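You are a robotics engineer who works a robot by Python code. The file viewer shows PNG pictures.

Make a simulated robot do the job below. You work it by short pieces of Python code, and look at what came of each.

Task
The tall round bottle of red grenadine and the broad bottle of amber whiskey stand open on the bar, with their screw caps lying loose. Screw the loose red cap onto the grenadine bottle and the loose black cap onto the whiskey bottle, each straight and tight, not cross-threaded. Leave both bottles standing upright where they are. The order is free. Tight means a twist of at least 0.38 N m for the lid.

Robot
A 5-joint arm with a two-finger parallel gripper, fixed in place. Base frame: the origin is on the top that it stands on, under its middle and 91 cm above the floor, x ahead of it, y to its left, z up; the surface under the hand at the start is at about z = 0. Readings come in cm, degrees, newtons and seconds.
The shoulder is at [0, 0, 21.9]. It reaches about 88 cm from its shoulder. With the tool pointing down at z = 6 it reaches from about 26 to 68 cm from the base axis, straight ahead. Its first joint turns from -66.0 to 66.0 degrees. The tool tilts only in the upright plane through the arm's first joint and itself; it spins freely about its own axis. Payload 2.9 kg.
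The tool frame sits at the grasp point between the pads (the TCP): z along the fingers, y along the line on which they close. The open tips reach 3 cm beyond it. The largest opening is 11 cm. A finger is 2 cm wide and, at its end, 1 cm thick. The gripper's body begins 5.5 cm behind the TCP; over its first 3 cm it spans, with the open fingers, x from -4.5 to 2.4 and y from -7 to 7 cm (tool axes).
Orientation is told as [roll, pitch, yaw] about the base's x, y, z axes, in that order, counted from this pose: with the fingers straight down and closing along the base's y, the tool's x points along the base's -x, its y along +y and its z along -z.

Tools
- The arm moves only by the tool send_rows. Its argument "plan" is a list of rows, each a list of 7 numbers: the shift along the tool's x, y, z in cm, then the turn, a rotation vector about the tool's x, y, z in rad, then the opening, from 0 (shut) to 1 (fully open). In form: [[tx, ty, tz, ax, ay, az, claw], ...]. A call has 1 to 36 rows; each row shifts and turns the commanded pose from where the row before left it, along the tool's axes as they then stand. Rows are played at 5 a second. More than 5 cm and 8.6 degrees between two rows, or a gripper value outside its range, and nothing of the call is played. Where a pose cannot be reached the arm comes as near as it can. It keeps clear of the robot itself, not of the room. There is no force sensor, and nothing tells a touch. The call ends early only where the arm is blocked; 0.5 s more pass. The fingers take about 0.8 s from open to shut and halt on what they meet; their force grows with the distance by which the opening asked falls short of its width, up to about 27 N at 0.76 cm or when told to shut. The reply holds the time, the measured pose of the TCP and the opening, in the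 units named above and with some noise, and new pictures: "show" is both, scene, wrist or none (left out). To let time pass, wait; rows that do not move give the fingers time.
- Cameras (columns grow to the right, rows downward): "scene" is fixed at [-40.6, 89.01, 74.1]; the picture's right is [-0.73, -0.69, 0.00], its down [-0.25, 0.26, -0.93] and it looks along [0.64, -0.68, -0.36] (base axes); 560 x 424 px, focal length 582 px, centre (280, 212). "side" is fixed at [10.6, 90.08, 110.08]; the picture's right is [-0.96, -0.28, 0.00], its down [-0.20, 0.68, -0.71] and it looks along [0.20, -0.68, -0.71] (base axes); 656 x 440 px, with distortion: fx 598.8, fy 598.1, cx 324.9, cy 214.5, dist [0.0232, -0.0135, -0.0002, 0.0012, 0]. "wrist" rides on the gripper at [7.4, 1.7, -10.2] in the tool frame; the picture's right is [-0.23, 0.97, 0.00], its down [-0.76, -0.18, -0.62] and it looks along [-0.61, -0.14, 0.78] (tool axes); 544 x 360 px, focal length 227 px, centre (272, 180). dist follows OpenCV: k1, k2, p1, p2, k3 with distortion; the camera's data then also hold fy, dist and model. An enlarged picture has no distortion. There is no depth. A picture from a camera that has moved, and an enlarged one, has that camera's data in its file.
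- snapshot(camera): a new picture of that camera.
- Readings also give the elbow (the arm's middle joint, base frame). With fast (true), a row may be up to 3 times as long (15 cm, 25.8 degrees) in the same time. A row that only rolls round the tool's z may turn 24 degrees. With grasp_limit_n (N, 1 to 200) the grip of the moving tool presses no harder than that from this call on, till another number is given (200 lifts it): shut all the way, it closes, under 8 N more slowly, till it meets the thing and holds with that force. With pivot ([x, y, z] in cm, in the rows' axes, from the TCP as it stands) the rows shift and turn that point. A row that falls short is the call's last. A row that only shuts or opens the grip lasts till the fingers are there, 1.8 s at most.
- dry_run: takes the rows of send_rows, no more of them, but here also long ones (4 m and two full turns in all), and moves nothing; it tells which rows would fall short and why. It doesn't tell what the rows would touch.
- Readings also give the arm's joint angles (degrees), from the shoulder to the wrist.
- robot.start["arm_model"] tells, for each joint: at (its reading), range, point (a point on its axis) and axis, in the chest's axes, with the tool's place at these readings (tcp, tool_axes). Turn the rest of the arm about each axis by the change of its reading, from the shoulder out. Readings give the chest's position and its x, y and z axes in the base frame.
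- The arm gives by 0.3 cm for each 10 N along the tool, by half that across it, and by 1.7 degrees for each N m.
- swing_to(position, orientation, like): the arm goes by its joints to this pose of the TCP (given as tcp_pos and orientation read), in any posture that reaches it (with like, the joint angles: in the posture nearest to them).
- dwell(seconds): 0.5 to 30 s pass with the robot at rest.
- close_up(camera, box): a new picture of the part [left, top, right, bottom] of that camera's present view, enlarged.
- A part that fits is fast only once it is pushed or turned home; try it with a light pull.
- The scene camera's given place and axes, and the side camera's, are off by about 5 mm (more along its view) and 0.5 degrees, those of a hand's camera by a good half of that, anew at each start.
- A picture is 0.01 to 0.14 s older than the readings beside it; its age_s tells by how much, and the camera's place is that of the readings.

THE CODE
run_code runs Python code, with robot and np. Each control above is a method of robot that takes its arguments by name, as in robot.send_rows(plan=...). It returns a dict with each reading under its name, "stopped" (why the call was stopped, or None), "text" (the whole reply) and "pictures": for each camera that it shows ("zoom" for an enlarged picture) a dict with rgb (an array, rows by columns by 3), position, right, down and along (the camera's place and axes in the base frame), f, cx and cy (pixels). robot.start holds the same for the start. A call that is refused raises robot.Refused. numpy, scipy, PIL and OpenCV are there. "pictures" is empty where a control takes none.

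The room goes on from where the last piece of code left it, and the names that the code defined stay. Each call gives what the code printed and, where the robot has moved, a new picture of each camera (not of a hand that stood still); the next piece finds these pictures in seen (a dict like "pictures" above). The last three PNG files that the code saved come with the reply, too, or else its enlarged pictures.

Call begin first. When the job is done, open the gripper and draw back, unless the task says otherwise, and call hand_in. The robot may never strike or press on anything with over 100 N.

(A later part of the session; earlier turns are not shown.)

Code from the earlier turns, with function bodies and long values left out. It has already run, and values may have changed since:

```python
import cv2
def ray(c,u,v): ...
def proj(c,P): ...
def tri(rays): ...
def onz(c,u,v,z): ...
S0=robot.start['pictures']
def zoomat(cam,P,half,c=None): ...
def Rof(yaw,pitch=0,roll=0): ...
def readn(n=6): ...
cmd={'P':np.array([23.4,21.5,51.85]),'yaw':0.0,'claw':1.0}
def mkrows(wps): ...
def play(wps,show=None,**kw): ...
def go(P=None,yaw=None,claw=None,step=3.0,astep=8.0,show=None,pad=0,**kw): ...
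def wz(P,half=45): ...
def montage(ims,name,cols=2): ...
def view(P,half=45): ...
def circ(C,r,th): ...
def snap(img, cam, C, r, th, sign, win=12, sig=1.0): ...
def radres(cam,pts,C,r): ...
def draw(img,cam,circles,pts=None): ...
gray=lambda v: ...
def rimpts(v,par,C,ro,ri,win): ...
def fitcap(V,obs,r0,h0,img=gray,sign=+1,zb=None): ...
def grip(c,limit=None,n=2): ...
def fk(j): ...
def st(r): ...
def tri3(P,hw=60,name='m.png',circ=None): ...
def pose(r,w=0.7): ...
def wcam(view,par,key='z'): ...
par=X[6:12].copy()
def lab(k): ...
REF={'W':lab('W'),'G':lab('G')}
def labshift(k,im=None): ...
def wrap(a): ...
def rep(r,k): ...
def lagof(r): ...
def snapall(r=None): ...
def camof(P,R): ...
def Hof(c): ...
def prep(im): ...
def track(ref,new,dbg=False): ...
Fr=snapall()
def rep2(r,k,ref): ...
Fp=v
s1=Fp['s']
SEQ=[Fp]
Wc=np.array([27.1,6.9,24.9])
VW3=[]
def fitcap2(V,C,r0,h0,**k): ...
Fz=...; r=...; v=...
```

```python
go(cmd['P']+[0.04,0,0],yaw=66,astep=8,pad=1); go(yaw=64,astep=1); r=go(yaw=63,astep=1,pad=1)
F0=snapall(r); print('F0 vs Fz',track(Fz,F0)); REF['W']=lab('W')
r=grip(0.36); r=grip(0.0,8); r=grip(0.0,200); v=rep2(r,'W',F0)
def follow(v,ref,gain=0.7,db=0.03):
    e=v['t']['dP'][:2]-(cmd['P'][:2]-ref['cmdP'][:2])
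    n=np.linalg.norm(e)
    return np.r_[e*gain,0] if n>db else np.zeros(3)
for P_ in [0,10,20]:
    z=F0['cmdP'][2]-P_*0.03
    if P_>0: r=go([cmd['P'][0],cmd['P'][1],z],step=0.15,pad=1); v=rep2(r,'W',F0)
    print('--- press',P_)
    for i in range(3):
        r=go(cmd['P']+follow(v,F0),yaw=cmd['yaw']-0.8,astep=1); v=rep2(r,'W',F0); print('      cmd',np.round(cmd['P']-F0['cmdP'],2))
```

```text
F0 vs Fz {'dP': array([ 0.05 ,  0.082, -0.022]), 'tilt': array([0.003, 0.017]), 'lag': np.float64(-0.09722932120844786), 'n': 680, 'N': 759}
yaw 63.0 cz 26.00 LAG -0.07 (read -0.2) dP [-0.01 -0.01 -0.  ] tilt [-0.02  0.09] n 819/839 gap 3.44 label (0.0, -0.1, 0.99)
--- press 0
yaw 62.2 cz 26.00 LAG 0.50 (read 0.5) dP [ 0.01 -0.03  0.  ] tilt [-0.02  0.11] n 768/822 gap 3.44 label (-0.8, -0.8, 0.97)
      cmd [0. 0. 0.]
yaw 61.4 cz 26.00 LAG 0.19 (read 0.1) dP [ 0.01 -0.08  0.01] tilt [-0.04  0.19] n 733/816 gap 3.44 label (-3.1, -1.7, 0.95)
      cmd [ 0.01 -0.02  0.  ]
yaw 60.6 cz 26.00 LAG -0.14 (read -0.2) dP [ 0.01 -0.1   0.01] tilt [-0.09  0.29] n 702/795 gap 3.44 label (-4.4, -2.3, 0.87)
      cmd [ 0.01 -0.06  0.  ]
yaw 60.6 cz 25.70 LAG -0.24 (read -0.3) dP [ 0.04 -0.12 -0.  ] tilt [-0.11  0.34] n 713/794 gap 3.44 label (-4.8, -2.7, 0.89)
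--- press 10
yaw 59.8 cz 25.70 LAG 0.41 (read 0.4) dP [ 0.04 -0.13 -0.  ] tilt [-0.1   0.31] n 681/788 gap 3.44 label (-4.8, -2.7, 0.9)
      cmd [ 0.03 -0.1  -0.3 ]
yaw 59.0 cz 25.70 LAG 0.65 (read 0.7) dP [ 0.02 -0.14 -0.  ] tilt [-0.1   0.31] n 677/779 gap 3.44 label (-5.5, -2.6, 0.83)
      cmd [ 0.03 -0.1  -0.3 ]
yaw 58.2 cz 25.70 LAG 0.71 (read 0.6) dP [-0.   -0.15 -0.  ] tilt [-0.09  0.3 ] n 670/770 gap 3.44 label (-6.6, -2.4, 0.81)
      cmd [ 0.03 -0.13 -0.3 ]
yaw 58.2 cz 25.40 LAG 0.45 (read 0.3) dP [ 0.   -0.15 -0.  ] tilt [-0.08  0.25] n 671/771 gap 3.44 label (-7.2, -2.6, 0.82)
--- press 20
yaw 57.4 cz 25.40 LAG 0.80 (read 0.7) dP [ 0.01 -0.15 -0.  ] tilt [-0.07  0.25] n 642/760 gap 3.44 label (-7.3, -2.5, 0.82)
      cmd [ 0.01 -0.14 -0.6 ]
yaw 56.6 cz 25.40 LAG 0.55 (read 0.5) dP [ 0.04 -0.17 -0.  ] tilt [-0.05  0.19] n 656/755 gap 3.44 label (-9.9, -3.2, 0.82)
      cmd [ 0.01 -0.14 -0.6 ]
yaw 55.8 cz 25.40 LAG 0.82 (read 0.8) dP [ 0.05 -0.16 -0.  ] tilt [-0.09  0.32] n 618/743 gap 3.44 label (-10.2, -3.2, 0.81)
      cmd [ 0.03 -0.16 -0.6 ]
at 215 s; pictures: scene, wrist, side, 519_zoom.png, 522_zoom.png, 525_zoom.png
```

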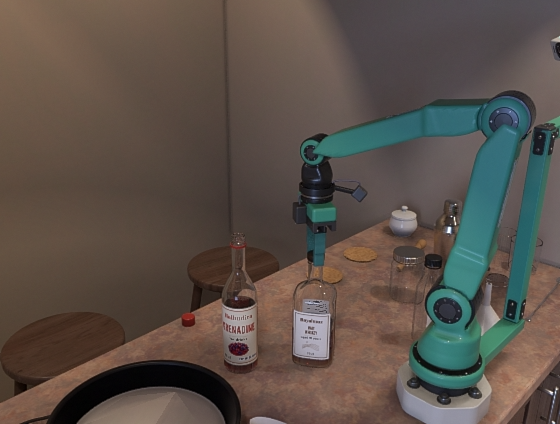

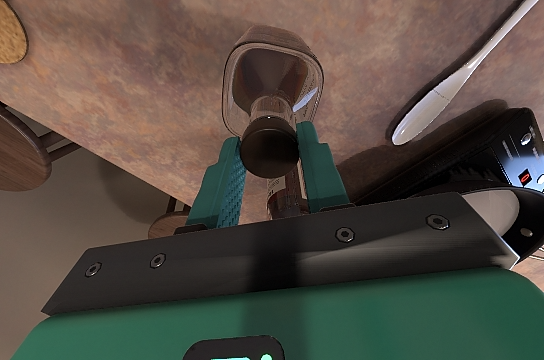

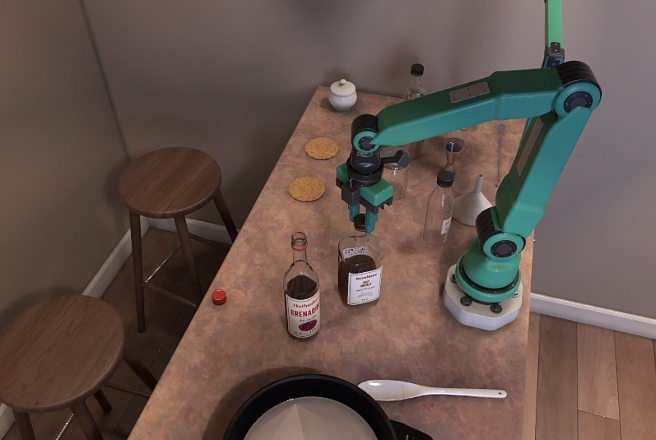

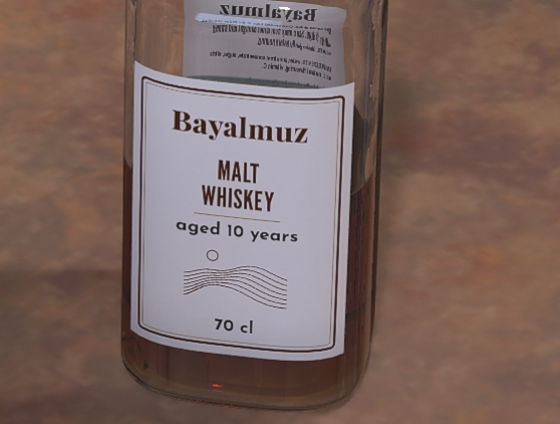

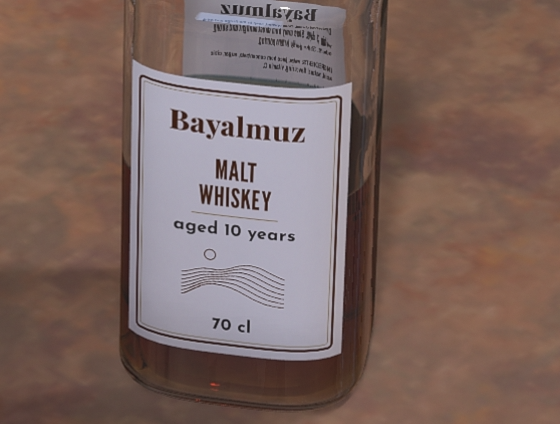

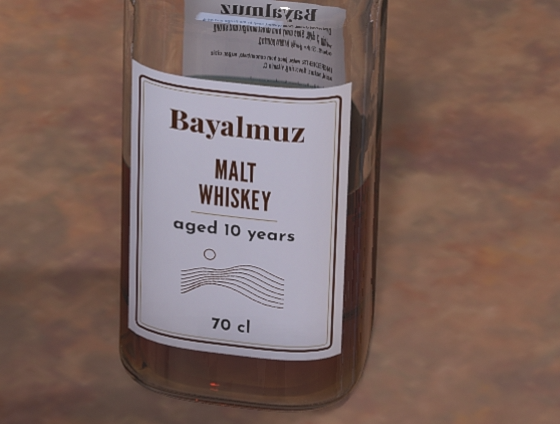

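```python
def labaff(k,ref,im,box):
    l,t,r_,b=box
    T=cv2.GaussianBlur(cv2.cvtColor(ref,cv2.COLOR_RGB2GRAY),(0,0),1.2).astype(np.float32)[t:b,l:r_]; I=cv2.GaussianBlur(cv2.cvtColor(im,cv2.COLOR_RGB2GRAY),(0,0),1.2).astype(np.float32)
    M=cv2.matchTemplate(I,T,cv2.TM_CCOEFF_NORMED); _,_,_,(u,v)=cv2.minMaxLoc(M)
    Wm=np.array([[1,0,u],[0,1,v]],np.float32)
    cc,Wm=cv2.findTransformECC(T,I,Wm,cv2.MOTION_AFFINE,(3,100,1e-6),None,1)
    c=np.array([(r_-l)/2,(b-t)/2,1]); d=Wm@c-[(l+r_)/2,(t+b)/2]
    return np.degrees(Wm[1,0]+Wm[0,1]),np.degrees(Wm[0,1]),d
LB={'W':(150,90,345,340)}
def rep3(r,k,ref):
    v=snapall(r); t=track(ref,v); im=lab(k); sh,ti,d=labaff(k,REF[k],im,LB[k])
    act=cmd['yaw']+t['lag']-ref['yaw']
    print(f"yaw {cmd['yaw']:.1f} cz {cmd['P'][2]-ref['cmdP'][2]:.2f} LAG {t['lag']:.2f} (read {lagof(r)[0]:.1f}) act {act:.2f} dP {np.round(t['dP'],2)} e {np.round(t['dP'][:2]-cmd['P'][:2]+ref['cmdP'][:2],2)} tilt {np.round(t['tilt'],2)} n {t['n']} gap {r['finger_gap']} shear {sh:.2f} btilt {ti:.2f} d {np.round(d,1)}")
    v['t']=t; v['sh']=sh; v['act']=act; v['lab']=im; v['d']=d
    return v
v=rep3(robot.dwell(seconds=0.5),'W',F0); HW=[v]
for P_ in [30,40]:
    z=F0['cmdP'][2]-P_*0.03
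    r=go([cmd['P'][0],cmd['P'][1],z],step=0.15,pad=1); v=rep3(r,'W',F0)
    print('--- press',P_)
    for i in range(4):
        r=go(cmd['P']+follow(v,F0),yaw=cmd['yaw']-0.8,astep=1); v=rep3(r,'W',F0); HW.append(v)
        if v['t']['lag']>1.25: break
    if v['t']['lag']>1.25: break
montage([v['z']['rgb'],v['lab']],'m.png')
```

```text
yaw 55.8 cz -0.60 LAG 0.65 (read 0.6) act -6.55 dP [ 0.06 -0.14 -0.01] e [0.02 0.02] tilt [-0.1  0.3] n 621 gap 3.44 shear 3.07 btilt 0.20 d [-10.5  -3.5]
yaw 55.8 cz -0.90 LAG 0.63 (read 0.6) act -6.57 dP [ 0.07 -0.14 -0.01] e [0.04 0.02] tilt [-0.1  0.3] n 622 gap 3.44 shear 3.10 btilt 0.23 d [-10.7  -3.5]
--- press 30
yaw 55.0 cz -0.90 LAG 0.56 (read 0.5) act -7.44 dP [ 0.05 -0.16 -0.01] e [-0.01 -0.01] tilt [-0.05  0.17] n 600 gap 3.44 shear 3.11 btilt 0.21 d [-10.8  -3.5]
yaw 54.2 cz -0.90 LAG 0.38 (read 0.3) act -8.42 dP [ 0.09 -0.11 -0.01] e [0.03 0.03] tilt [-0.01 -0.05] n 583 gap 3.44 shear 3.70 btilt 0.24 d [-14.8  -3.5]
yaw 53.4 cz -0.90 LAG 0.49 (read 0.5) act -9.11 dP [ 0.11 -0.08 -0.01] e [0.03 0.04] tilt [ 0.02 -0.13] n 540 gap 3.44 shear 4.08 btilt 0.24 d [-17.6  -3.6]
yaw 52.6 cz -0.90 LAG 0.64 (read 0.5) act -9.76 dP [ 0.14 -0.07 -0.01] e [0.04 0.02] tilt [ 0.07 -0.25] n 521 gap 3.44 shear 4.42 btilt 0.23 d [-20.1  -3.9]
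yaw 52.6 cz -1.20 LAG 0.38 (read 0.4) act -10.02 dP [ 0.14 -0.06 -0.01] e [0.04 0.03] tilt [ 0.05 -0.25] n 526 gap 3.44 shear 4.44 btilt 0.23 d [-20.4  -4. ]
--- press 40
yaw 51.8 cz -1.20 LAG 0.72 (read 0.7) act -10.48 dP [ 0.15 -0.06 -0.01] e [0.03 0.01] tilt [ 0.11 -0.42] n 508 gap 3.44 shear 4.55 btilt 0.18 d [-21.9  -4.2]
yaw 51.0 cz -1.20 LAG 0.24 (read 0.3) act -11.76 dP [ 0.21 -0.02 -0.01] e [0.08 0.05] tilt [ 0.1  -0.46] n 477 gap 3.44 shear 5.09 btilt 0.14 d [-26.6  -4.8]
yaw 50.2 cz -1.20 LAG 0.35 (read 0.3) act -12.45 dP [ 0.27  0.03 -0.01] e [0.08 0.06] tilt [ 0.06 -0.39] n 457 gap 3.44 shear 5.52 btilt 0.15 d [-29.9  -5. ]
yaw 49.4 cz -1.20 LAG 0.49 (read 0.5) act -13.11 dP [ 0.35  0.08 -0.  ] e [0.1  0.07] tilt [ 0.07 -0.38] n 443 gap 3.44 shear 5.98 btilt 0.28 d [-33.6  -5.4]
at 221 s; pictures: scene, wrist, side, m.png
```

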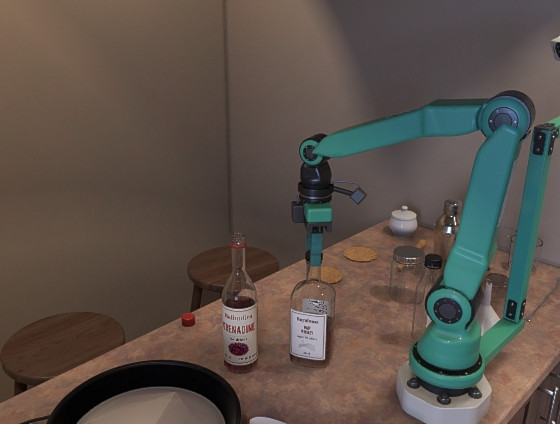

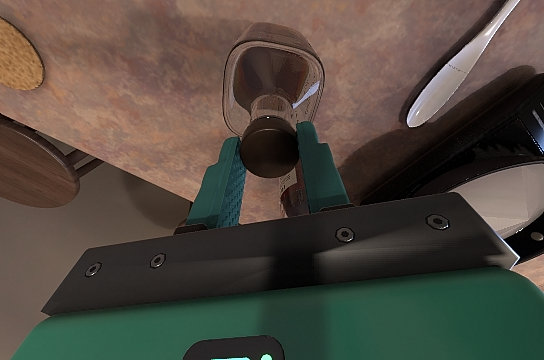

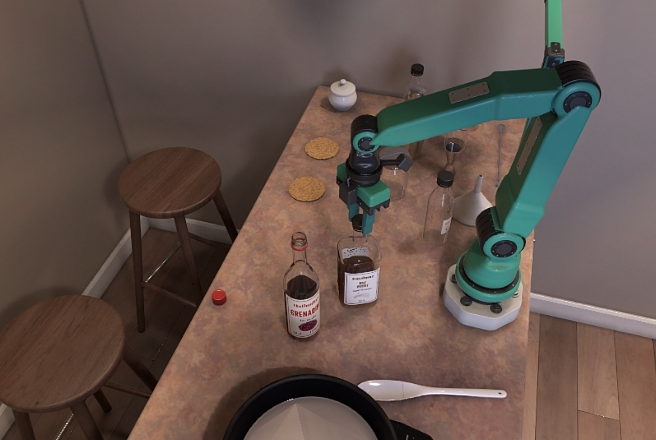

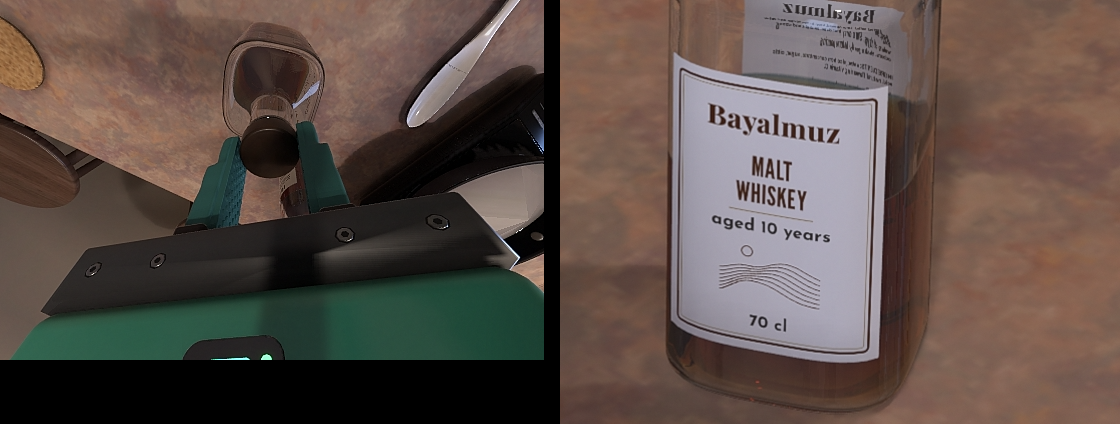

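```python
r=go(yaw=cmd['yaw']+0.4,pad=2); F1=snapall(r); REF['W']=lab('W'); C0=cmd['P'].copy()
def sweep(k,ref,C0,d,vals):
    out=[]
    for a in vals:
        r=go(C0+a*np.array(d),step=0.12,pad=1); v=snapall(r); t=track(ref,v)
        out.append((a,*t['dP'],*t['tilt'],t['lag']))
    print('dir',d); print(np.round(np.array(out),2))
    return np.array(out)
vals=[0.08,0.16,0.24,0.32,0.24,0.16,0.08,0,-0.08,-0.16,-0.08,0]
sy=sweep('W',F1,C0,[-0.25,0.97,0],vals)
sx=sweep('W',F1,C0,[0.97,0.25,0],vals)
montage([lab('W')],'m.png',cols=1)
```

```text
dir [-0.25, 0.97, 0]
[[ 0.08 -0.01  0.01  0.    0.01 -0.02 -0.01]
 [ 0.16 -0.03  0.02  0.    0.01 -0.05  0.01]
 [ 0.24 -0.02  0.1   0.    0.02 -0.06 -0.05]
 [ 0.32 -0.01  0.17  0.01  0.02 -0.07 -0.1 ]
 [ 0.24  0.    0.15  0.01  0.04 -0.07 -0.16]
 [ 0.16 -0.01  0.11  0.    0.08 -0.2  -0.15]
 [ 0.08 -0.02  0.04 -0.01  0.08 -0.24 -0.16]
 [ 0.   -0.02  0.04 -0.01  0.08 -0.25 -0.18]
 [-0.08 -0.   -0.06 -0.    0.06 -0.19 -0.15]
 [-0.16  0.04 -0.14  0.01  0.03 -0.07 -0.15]
 [-0.08  0.07 -0.12  0.01 -0.03  0.08 -0.25]
 [ 0.   -0.01 -0.03 -0.    0.01 -0.02 -0.23]]
dir [0.97, 0.25, 0]
[[ 0.08  0.   -0.04 -0.    0.02 -0.04 -0.07]
 [ 0.16  0.04 -0.01  0.   -0.    0.05  0.05]
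 [ 0.24  0.11  0.02  0.   -0.08  0.21  0.1 ]
 [ 0.32  0.21  0.05  0.01 -0.09  0.34  0.16]
 [ 0.24  0.14  0.04  0.   -0.06  0.17  0.18]
 [ 0.16  0.1   0.04  0.   -0.02 -0.03  0.24]
 [ 0.08  0.05 -0.   -0.    0.04 -0.21  0.27]
 [ 0.   -0.03  0.   -0.    0.11 -0.48  0.16]
 [-0.08 -0.07  0.   -0.01  0.15 -0.58  0.16]
 [-0.16 -0.09  0.   -0.02  0.18 -0.71  0.22]
 [-0.08 -0.09 -0.   -0.01  0.18 -0.7   0.21]
 [ 0.   -0.03 -0.05 -0.    0.15 -0.56  0.15]]
at 235 s; pictures: scene, wrist, side, m.png
```

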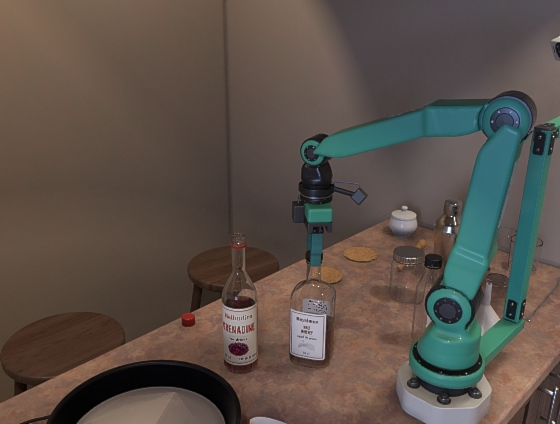

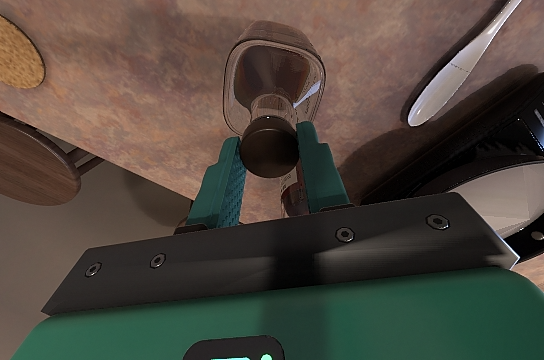

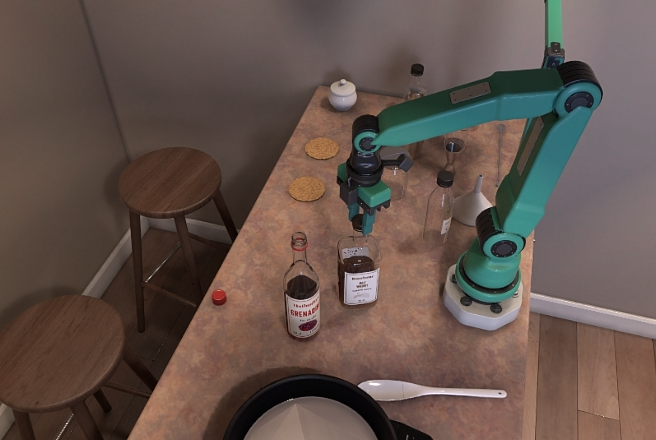

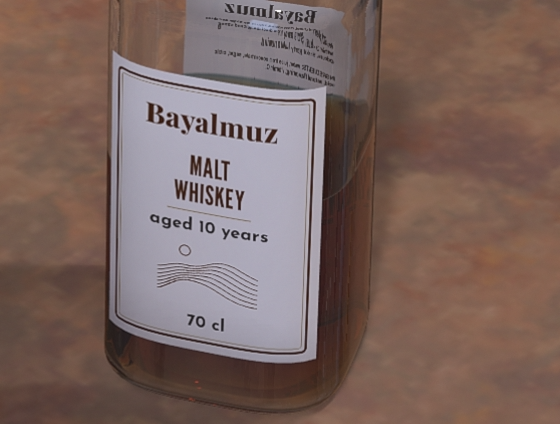

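```python
r=go(C0+[0,0.06,1.2],step=0.3,pad=1); r=grip(0.47,n=4); st(r)
go(yaw=66,astep=8,pad=1)
def freeplay(amp=0.3):
    C=cmd['P'].copy(); ref=snapall(); out=[]
    az=np.arctan2(C[1],C[0]); er=np.array([np.cos(az),np.sin(az),0]); et=np.array([-np.sin(az),np.cos(az),0])
    for d in (er+et,-er-et,er-et,-er+et):
        go(C+amp*d,step=0.5,pad=1); r=go(C,step=0.1,pad=1); v=snapall(r); t=track(ref,v)
        out.append(np.r_[t['dP'],t['tilt'],t['lag']]); print(np.round(d,2),np.round(out[-1],2))
    return ref,np.mean(out,0),v
Fm,M,v=freeplay(); print('mean',M)
t11=tri3(Wc+[0.3,0,-0.5])
```

```text
t 237.6 tcp [27.29, 6.9, 25.99] fk [27.31  6.91 25.97] ori [-0.1, -0.1, 49.8] gap 5.15 j [-14.2, -12.7, 124.0, 68.5, -35.7] | cmd [27.49  6.87 26.  ] 49.8
[0.73 1.21 0.  ] [ 0.1  -0.03 -0.01  0.    0.01 -0.05]
[-0.73 -1.21 -0.  ] [ 0.05 -0.11  0.07 -0.02  0.05 -0.03]
[ 1.21 -0.73  0.  ] [ 0.08  0.02  0.06  0.02 -0.01 -0.01]
[-1.21  0.73  0.  ] [ 0.02 -0.05 -0.06  0.01 -0.01 -0.05]
mean [ 0.065 -0.041  0.016  0.004  0.01  -0.036]
t 247.5 tcp [27.32, 6.89, 25.84] fk [27.35  6.92 25.92] ori [0.0, -0.2, 65.9] gap 5.15 j [-14.2, -12.6, 124.0, 68.4, -51.6] | cmd [27.49  6.87 26.  ] 66.0
at 247 s; pictures: scene, wrist, side, m.png
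```

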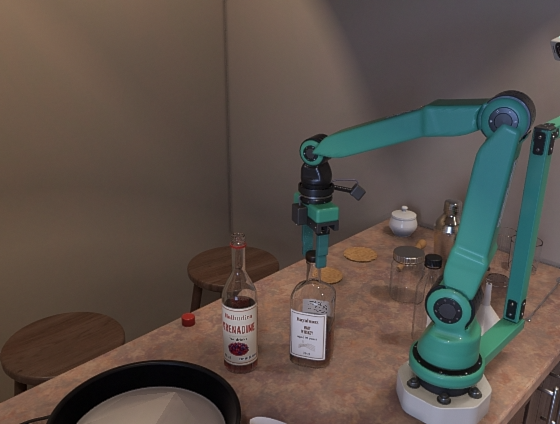

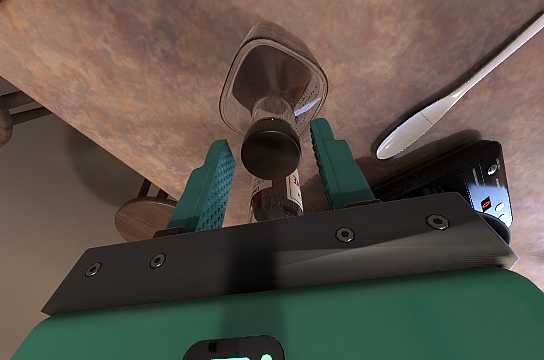

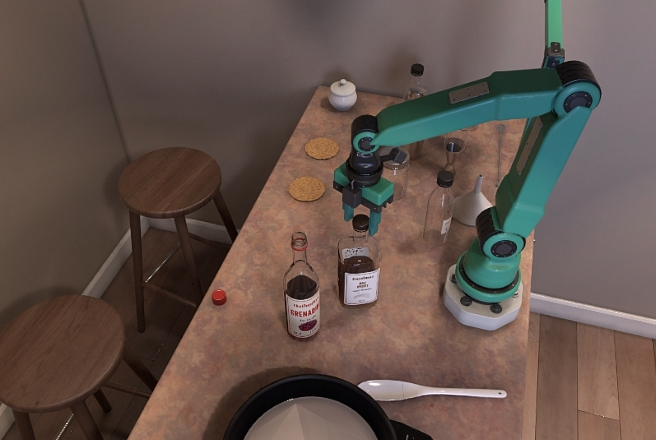

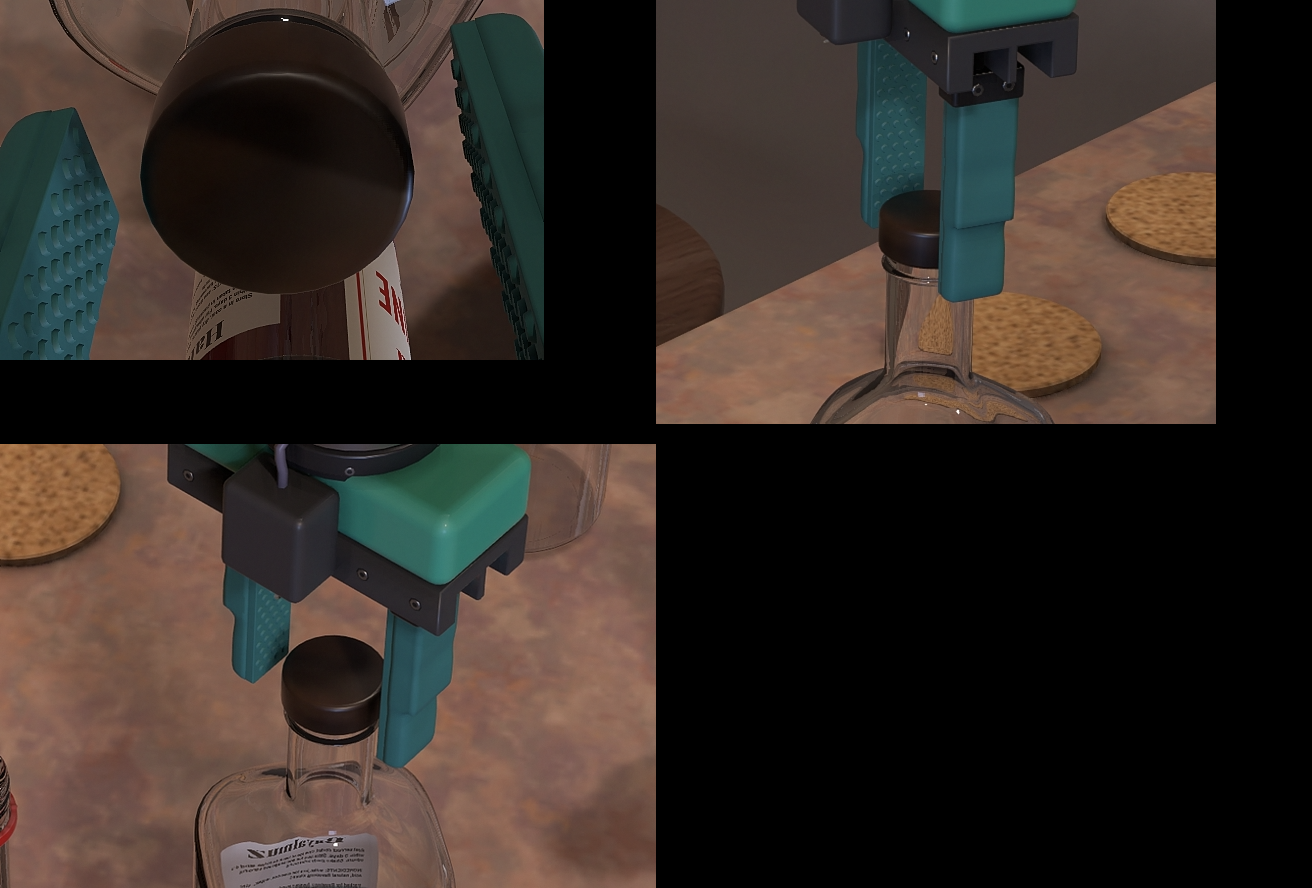

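```python
def boxat(cam,P,half):
    c=S0[cam]; u,v=proj(c,P)[0]; H,Wd=c['rgb'].shape[:2]; hh=half*H/Wd
    return [int(round(u-half)),int(round(v-hh)),int(round(u+half)),int(round(v+hh))]
class Neck:
    def __init__(s,P,dz=(-4.5,-1.5),hw=2.2):
        s.P=np.array(P,float); s.box={'scene':boxat('scene',P+np.array([0,0,-2]),47),'side':boxat('side',P+np.array([0,0,-2]),55)}; s.dz=dz; s.hw=hw
        s.ref=s.grab()
    def grab(s): return {c:robot.close_up(camera=c,box=b)['pictures']['zoom'] for c,b in s.box.items()}
    def shift(s,new=None):
        new=new or s.grab(); A=[];bb=[]; s.last=new; ccs=[]
        for c in s.box:
            z=s.ref[c]; top=proj(z,s.P+[0,0,s.dz[1]])[0]; bot=proj(z,s.P+[0,0,s.dz[0]])[0]; w=s.hw*np.linalg.norm(proj(z,s.P+z['right'])[0]-proj(z,s.P)[0])
            l,r_,t,b=int(bot[0]-w),int(bot[0]+w),int(top[1]+0.4*w),int(bot[1]+0.6*w)
            f=lambda im: cv2.GaussianBlur(cv2.cvtColor(im,cv2.COLOR_RGB2GRAY),(0,0),1.2).astype(np.float32)
            T=f(z['rgb'])[t:b,l:r_]; I=f(new[c]['rgb'])
            Mx=cv2.matchTemplate(I[t-20:b+20,l-25:r_+25],T,cv2.TM_CCOEFF_NORMED); _,_,_,(u,v)=cv2.minMaxLoc(Mx)
            Wm=np.array([[1,0,u+l-25],[0,1,v+t-20]],np.float32)
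            try: cc,Wm=cv2.findTransformECC(T,I,Wm,cv2.MOTION_TRANSLATION,(3,60,1e-6),None,1)
            except Exception: cc=0
            ccs.append(round(cc,2)); d=Wm[:,2]-[l,t]
            Q=s.P+[0,0,np.mean(s.dz)]; J=np.c_[proj(z,Q+[1,0,0])[0]-proj(z,Q)[0],proj(z,Q+[0,1,0])[0]-proj(z,Q)[0]]
            wt=np.array([1,0.5])
            A.append(J*wt[:,None]); bb.append(d*wt)
        return np.round(np.linalg.lstsq(np.vstack(A),np.concatenate(bb),rcond=None)[0],3),ccs
NK=Neck(np.array([27.33,6.95,24.5]),dz=(-5.5,-2.5))
print('idle',NK.shift())
Fo=snapall()
r=grip(0.36); r=grip(0.0,8); v=snapall(r); print('8N',NK.shift(),track(Fm,v))
r=grip(0.0,200); v=snapall(r); print('full',NK.shift(),track(Fm,v)); print('M',M)
```

```text
idle (array([ 0., -0.]), [1.0, 1.0])
8N (array([ 0.013, -0.008]), [1.0, 0.91]) {'dP': array([ 0.016, -0.057, -0.045]), 'tilt': array([0.018, 0.066]), 'lag': np.float64(-0.015207321309659981), 'n': 740, 'N': 801}
full (array([ 0.04 , -0.045]), [1.0, 0.9]) {'dP': array([ 0.042, -0.087, -0.053]), 'tilt': array([-0.011,  0.097]), 'lag': np.float64(-0.021159685630486275), 'n': 754, 'N': 809}
M [ 0.065 -0.041  0.016  0.004  0.01  -0.036]
at 250 s; pictures: scene, wrist, side, 647_zoom.png, 650_zoom.png, 651_zoom.png
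```

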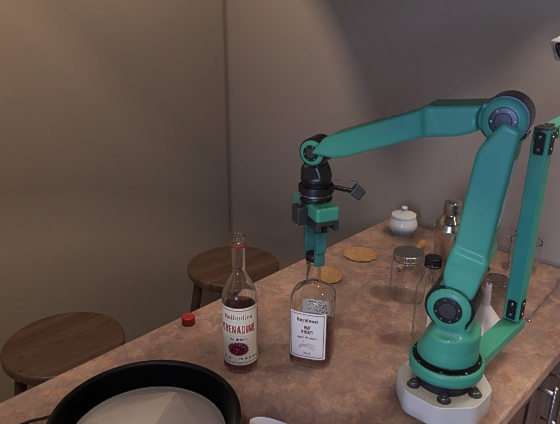

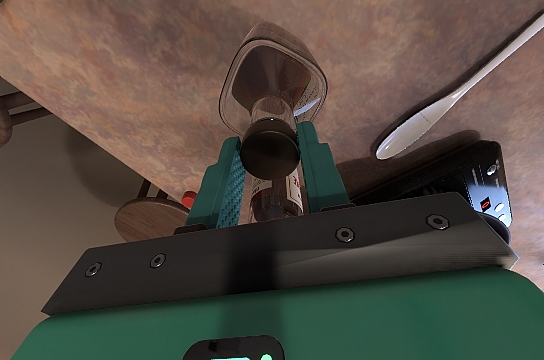

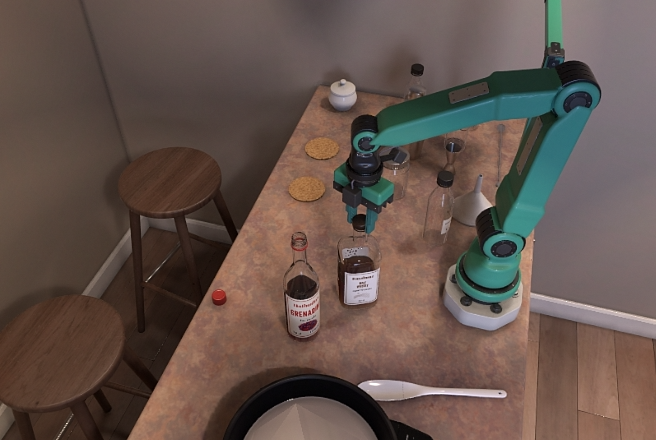

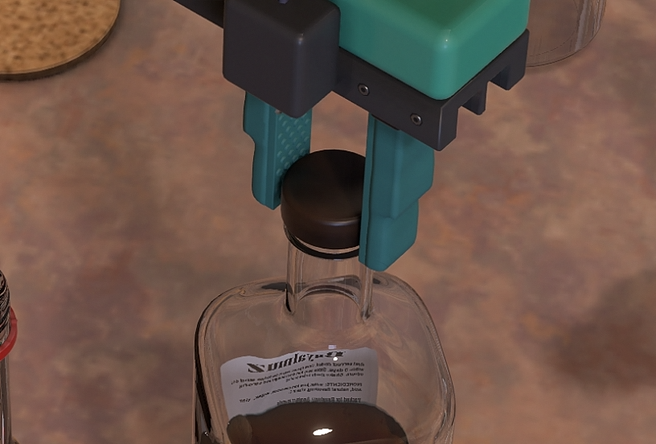

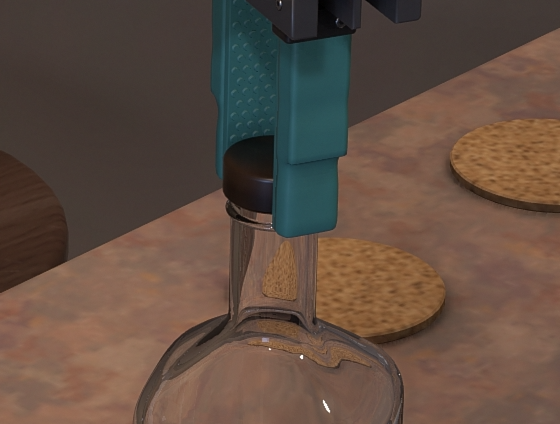

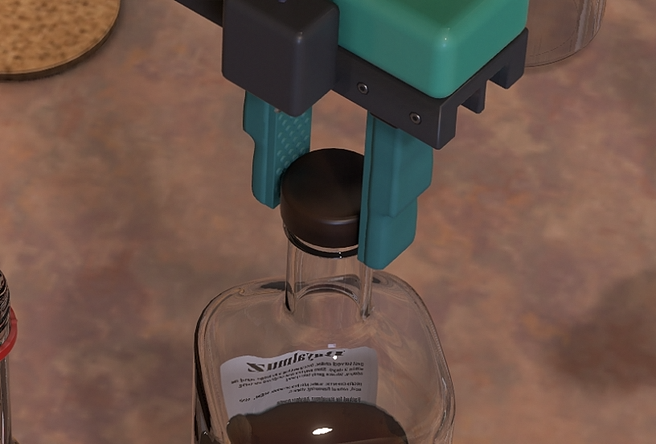

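```python
def rep4(r,k,ref):
    v=snapall(r); t=track(ref,v); im=lab(k); sh,ti,d=labaff(k,REF[k],im,LB[k]); ns,cc=NK.shift()
    act=cmd['yaw']+t['lag']-ref['yaw']
    print(f"t {r['time']} yaw {cmd['yaw']:.1f} c {np.round(cmd['P']-ref['cmdP'],2)} LAG {t['lag']:.2f} ({lagof(r)[0]:.1f}) act {act:.2f} dP {np.round(t['dP'],2)} tilt {np.round(t['tilt'],2)} neck {np.round(ns,2)} gap {r['finger_gap']} brot {-sh/0.5:.2f} d {np.round(d,1)}")
    v.update(t=t,sh=sh,act=act,lab=im,d=d,neck=ns)
    return v
REF['W']=lab('W')
r=go(cmd['P']+[-0.07,0.01,0],pad=1); v=rep4(r,'W',Fm)
for i in range(3):
    r=go(cmd['P']+[0,0,-0.3],step=0.15,pad=1); v=rep4(r,'W',Fm)
montage([v['lab']],'m.png',cols=1)
```

```text
t 250.7 yaw 66.0 c [-0.07  0.01  0.  ] LAG -0.01 (-0.1) act -0.01 dP [ 0.01 -0.06 -0.04] tilt [0.02 0.07] neck [ 0.01 -0.01] gap 3.49 brot -0.07 d [-0.   0.8]
t 251.7 yaw 66.0 c [-0.07  0.01 -0.3 ] LAG -0.02 (-0.1) act -0.02 dP [ 0.01 -0.04 -0.05] tilt [0.01 0.03] neck [ 0.01 -0.  ] gap 3.49 brot -0.08 d [-0.1  0.8]
t 252.5 yaw 66.0 c [-0.07  0.01 -0.6 ] LAG -0.01 (-0.1) act -0.01 dP [ 0.02 -0.05 -0.05] tilt [0.02 0.01] neck [ 0.02 -0.  ] gap 3.49 brot -0.10 d [-0.2  0.7]
t 253.4 yaw 66.0 c [-0.07  0.01 -0.9 ] LAG -0.02 (-0.1) act -0.02 dP [ 0.03 -0.05 -0.05] tilt [0.02 0.02] neck [ 0.03 -0.  ] gap 3.49 brot -0.12 d [-0.4  0.6]
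at 253 s; pictures: scene, wrist, side, m.png
```

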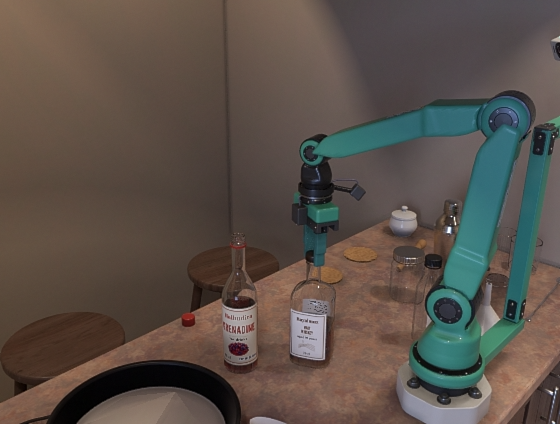

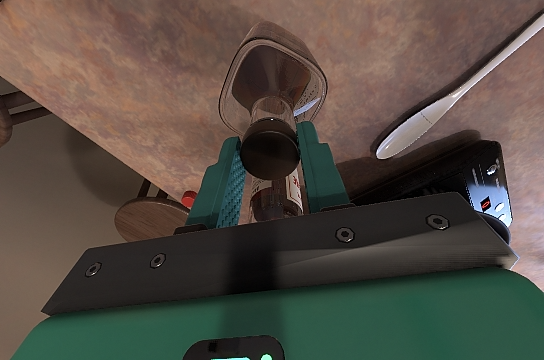

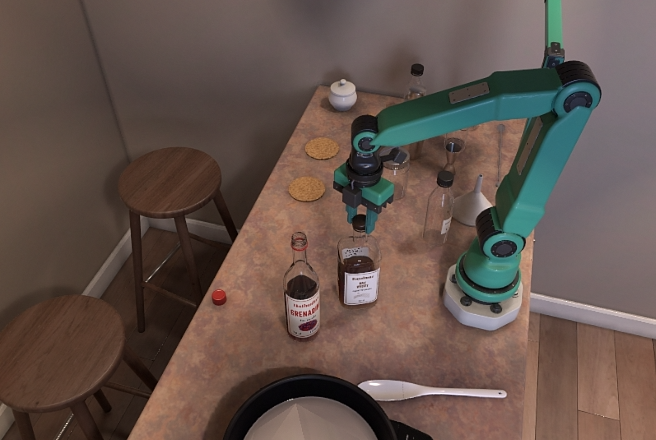

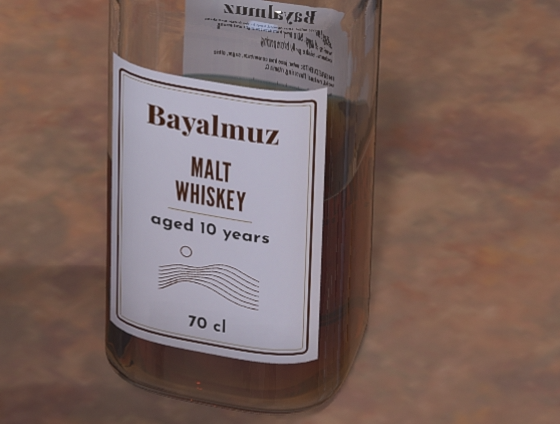

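```python
H2=[]
for i in range(14):
    r=go(yaw=cmd['yaw']-0.4,astep=1,pad=1); v=rep4(r,'W',Fm); H2.append(v)
    if v['t']['lag']>1.35 or np.linalg.norm(v['neck'])>0.12 or abs(v['sh'])>1.5: break
montage([v['lab']],'m.png',cols=1)
```

```text
t 253.9 yaw 65.6 c [-0.07  0.01 -0.9 ] LAG 0.38 (0.3) act -0.02 dP [ 0.04 -0.04 -0.05] tilt [0.01 0.03] neck [ 0.04 -0.  ] gap 3.49 brot -0.13 d [-0.4  0.5]
t 254.4 yaw 65.2 c [-0.07  0.01 -0.9 ] LAG 0.72 (0.6) act -0.08 dP [ 0.01 -0.03 -0.05] tilt [ 0.02 -0.06] neck [ 0.02 -0.  ] gap 3.49 brot -0.11 d [-0.2  0.8]
t 254.9 yaw 64.8 c [-0.07  0.01 -0.9 ] LAG 0.92 (0.6) act -0.28 dP [ 0.01 -0.05 -0.05] tilt [ 0.05 -0.15] neck [ 0.02 -0.  ] gap 3.49 brot -0.15 d [-0.3  0.7]
t 255.4 yaw 64.4 c [-0.07  0.01 -0.9 ] LAG 0.77 (0.6) act -0.83 dP [ 0.03 -0.04 -0.05] tilt [ 0.04 -0.12] neck [0.04 0.  ] gap 3.49 brot -0.73 d [-2.2  0.6]
t 255.9 yaw 64.0 c [-0.07  0.01 -0.9 ] LAG 0.87 (0.7) act -1.13 dP [ 0.04 -0.02 -0.05] tilt [ 0.04 -0.15] neck [0.05 0.02] gap 3.49 brot -0.96 d [-3.   0.7]
t 256.4 yaw 63.6 c [-0.07  0.01 -0.9 ] LAG 0.78 (0.6) act -1.62 dP [ 0.03 -0.01 -0.05] tilt [ 0.06 -0.26] neck [0.05 0.03] gap 3.49 brot -1.40 d [-4.1  0.8]
t 256.9 yaw 63.2 c [-0.07  0.01 -0.9 ] LAG 0.79 (0.3) act -2.01 dP [ 0.04 -0.   -0.05] tilt [ 0.06 -0.27] neck [0.06 0.04] gap 3.49 brot -1.86 d [-5.6  0.7]
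t 257.7 yaw 62.8 c [-0.07  0.01 -0.9 ] LAG 0.76 (0.5) act -2.44 dP [ 0.06 -0.01 -0.05] tilt [ 0.09 -0.33] neck [0.08 0.04] gap 3.49 brot -2.19 d [-6.8  0.6]
t 258.2 yaw 62.4 c [-0.07  0.01 -0.9 ] LAG 0.43 (0.2) act -3.17 dP [ 0.09  0.01 -0.04] tilt [ 0.1  -0.39] neck [0.12 0.05] gap 3.49 brot -2.93 d [-9.5  0.3]
at 258 s; pictures: scene, wrist, side, m.png
```

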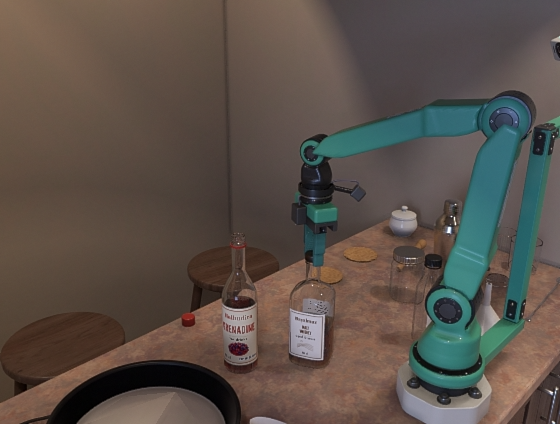

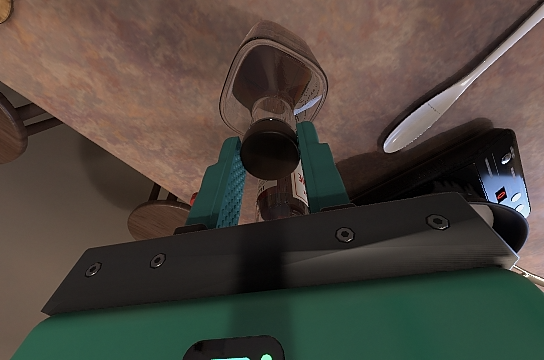

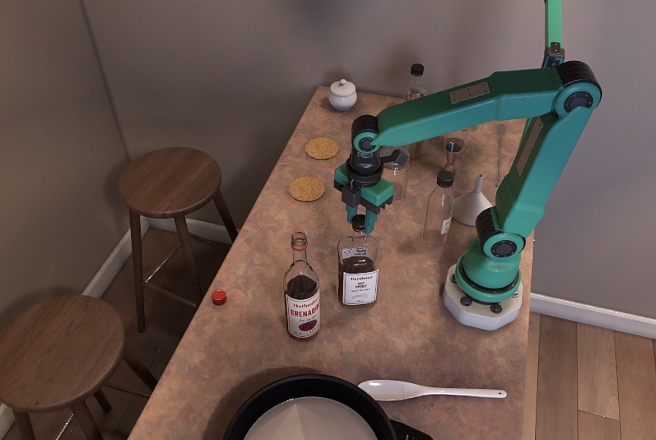

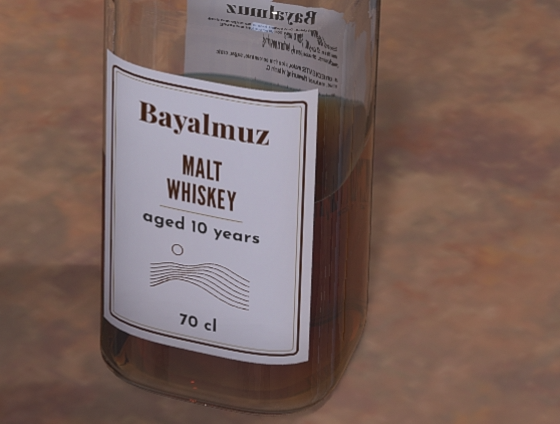

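```python
ZG={'W':26.0}
CF={'W':Fm['cmdP'][:2]+np.array([-0.07,0.01])}   # aim for flat bottle when the neck is at NK.ref
def release(k):
    go(yaw=cmd['yaw']+0.4,pad=0); go([cmd['P'][0],cmd['P'][1],ZG[k]],step=0.3,pad=1); return grip(0.47,n=3)
def trial(k,bias,P_,yaw0=62,step=0.35,maxrot=1.0,nmax=14,maxlag=1.4,quiet=False):
    global NK
    ns,cc=NK.shift(); CF[k]=CF[k]+ns; NK.ref=NK.last
    go([CF[k][0],CF[k][1],ZG[k]],yaw=yaw0+3,astep=8,pad=1); go(yaw=yaw0+1,astep=1); r=go(yaw=yaw0,astep=1)
    ref=snapall(r); NK.ref=NK.grab(); REF[k]=lab(k); print('aim',CF[k],'drift since last',ns,'free lag read',lagof(r))
    grip(0.36); grip(0.0,8); grip(0.0,200)
    r=go(cmd['P']+[0,0,-0.03*P_],step=0.2); r=go(cmd['P']+[bias[0],bias[1],0],pad=1); v=rep4(r,k,ref); H=[v]; sh0=v['sh']
    for i in range(nmax):
        r=go(yaw=cmd['yaw']-step,astep=1,pad=1); v=rep4(r,k,ref); H.append(v)
        if v['t']['lag']>maxlag or abs(v['sh']-sh0)/0.5>maxrot or v['t']['dP'][2]<-0.5: break
    r=release(k); v=rep4(r,k,ref)
    return H
release('W')
az=np.radians(120)
H3=trial('W',0.12*np.array([np.cos(az),np.sin(az)]),38)
montage([H3[-1]['lab']],'m.png',cols=1)
```

```text
aim [27.491  6.973] drift since last [0.075 0.093] free lag read (0.19999999999998863, 0.09999999999999432)
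t 267.6 yaw 62.0 c [-0.06  0.1  -1.14] LAG -0.04 (0.0) act -0.04 dP [-0.    0.08  0.  ] tilt [ 0.03 -0.1 ] neck [0.02 0.06] gap 3.48 brot -0.23 d [-0.7  0.4]
t 268.0 yaw 61.6 c [-0.06  0.1  -1.14] LAG 0.17 (0.2) act -0.18 dP [0.02 0.1  0.  ] tilt [ 0.02 -0.12] neck [0.02 0.07] gap 3.48 brot -0.32 d [-1.1  0.4]
t 268.5 yaw 61.3 c [-0.06  0.1  -1.14] LAG 0.36 (0.5) act -0.34 dP [0.02 0.1  0.  ] tilt [ 0.05 -0.19] neck [0.03 0.07] gap 3.48 brot -0.49 d [-1.5  0.4]
t 269.4 yaw 60.9 c [-0.06  0.1  -1.14] LAG 0.35 (0.2) act -0.70 dP [0.03 0.1  0.  ] tilt [ 0.04 -0.19] neck [0.03 0.07] gap 3.48 brot -0.96 d [-2.5  0.6]
t 269.9 yaw 60.6 c [-0.06  0.1  -1.14] LAG 0.37 (0.5) act -1.03 dP [0.03 0.13 0.01] tilt [ 0.07 -0.27] neck [0.03 0.11] gap 3.48 brot -1.68 d [-4.1  0.9]
t 272.3 yaw 61.0 c [-0.06  0.1   0.  ] LAG -0.25 (-0.2) act -1.25 dP [-0.06  0.16  0.  ] tilt [ 0.04 -0.22] neck [-0.07  0.07] gap 5.21 brot -2.02 d [-3.8  1.8]
at 272 s; pictures: scene, wrist, side, m.png
```

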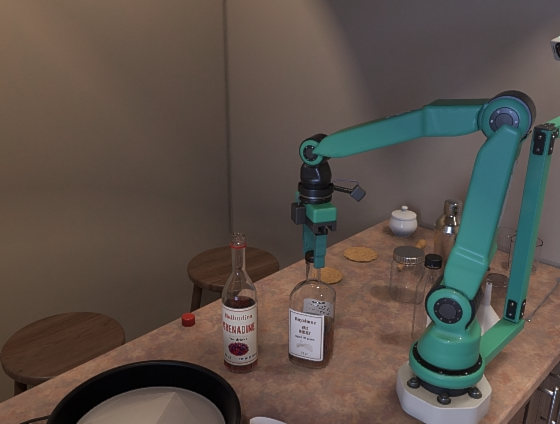

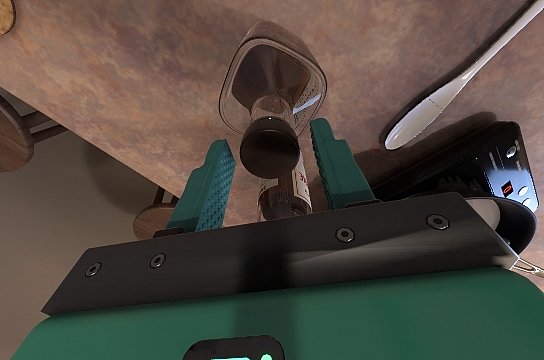

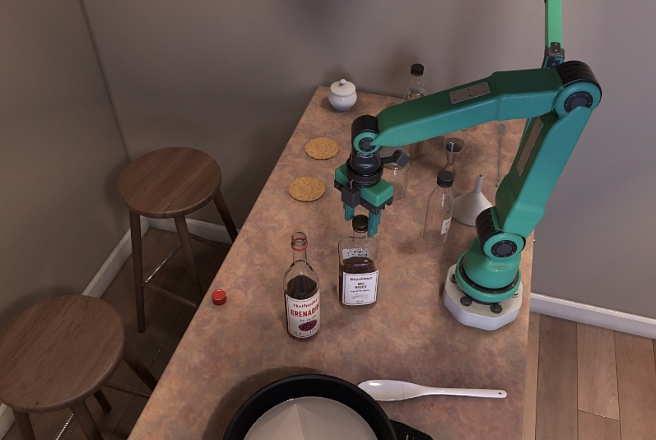

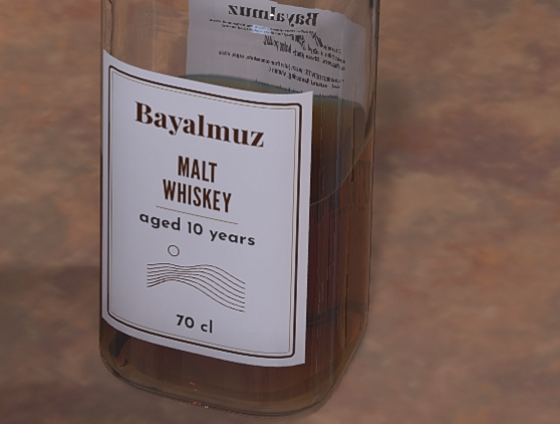

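```python
ns,cc=NK.shift(); CF['W']=CF['W']+ns; NK.ref=NK.last; print(CF)
def sethead(k,dyaw,target_xy,lift=0.5):
    go([CF[k][0],CF[k][1],ZG[k]],pad=1)
    grip(0.36); grip(0.0,8); grip(0.0,200)
    go(cmd['P']+[0,0,lift],step=0.15,pad=1)
    go([target_xy[0],target_xy[1],cmd['P'][2]],yaw=cmd['yaw']+dyaw,step=0.15,astep=3,pad=2)
    go([target_xy[0],target_xy[1],ZG[k]],step=0.1,pad=1)
    grip(0.0,8); r=grip(0.47,n=4); st(r)
go(yaw=45,astep=8)
sethead('W',28,[26.55,6.3])
im=lab('W'); REF['W']=REF['W0']; print('vs start',labshift('W'),labaff('W',REF['W0'],im,LB['W']))
montage([REF['W0'],im],'m.png')
```

```text
{'W': array([27.422,  7.047])}
t 282.9 tcp [26.36, 6.48, 26.21] fk [26.3   6.41 26.03] ori [0.2, 0.0, 72.8] gap 5.19 j [-13.7, -14.5, 125.4, 69.2, -59.2] | cmd [26.55  6.3  26.  ] 73.0
vs start (47.1, 3.3, 0.54) (np.float32(-11.223325), np.float32(-0.47261262), array([46.437,  3.675]))
at 283 s; pictures: scene, wrist, side, m.png
```

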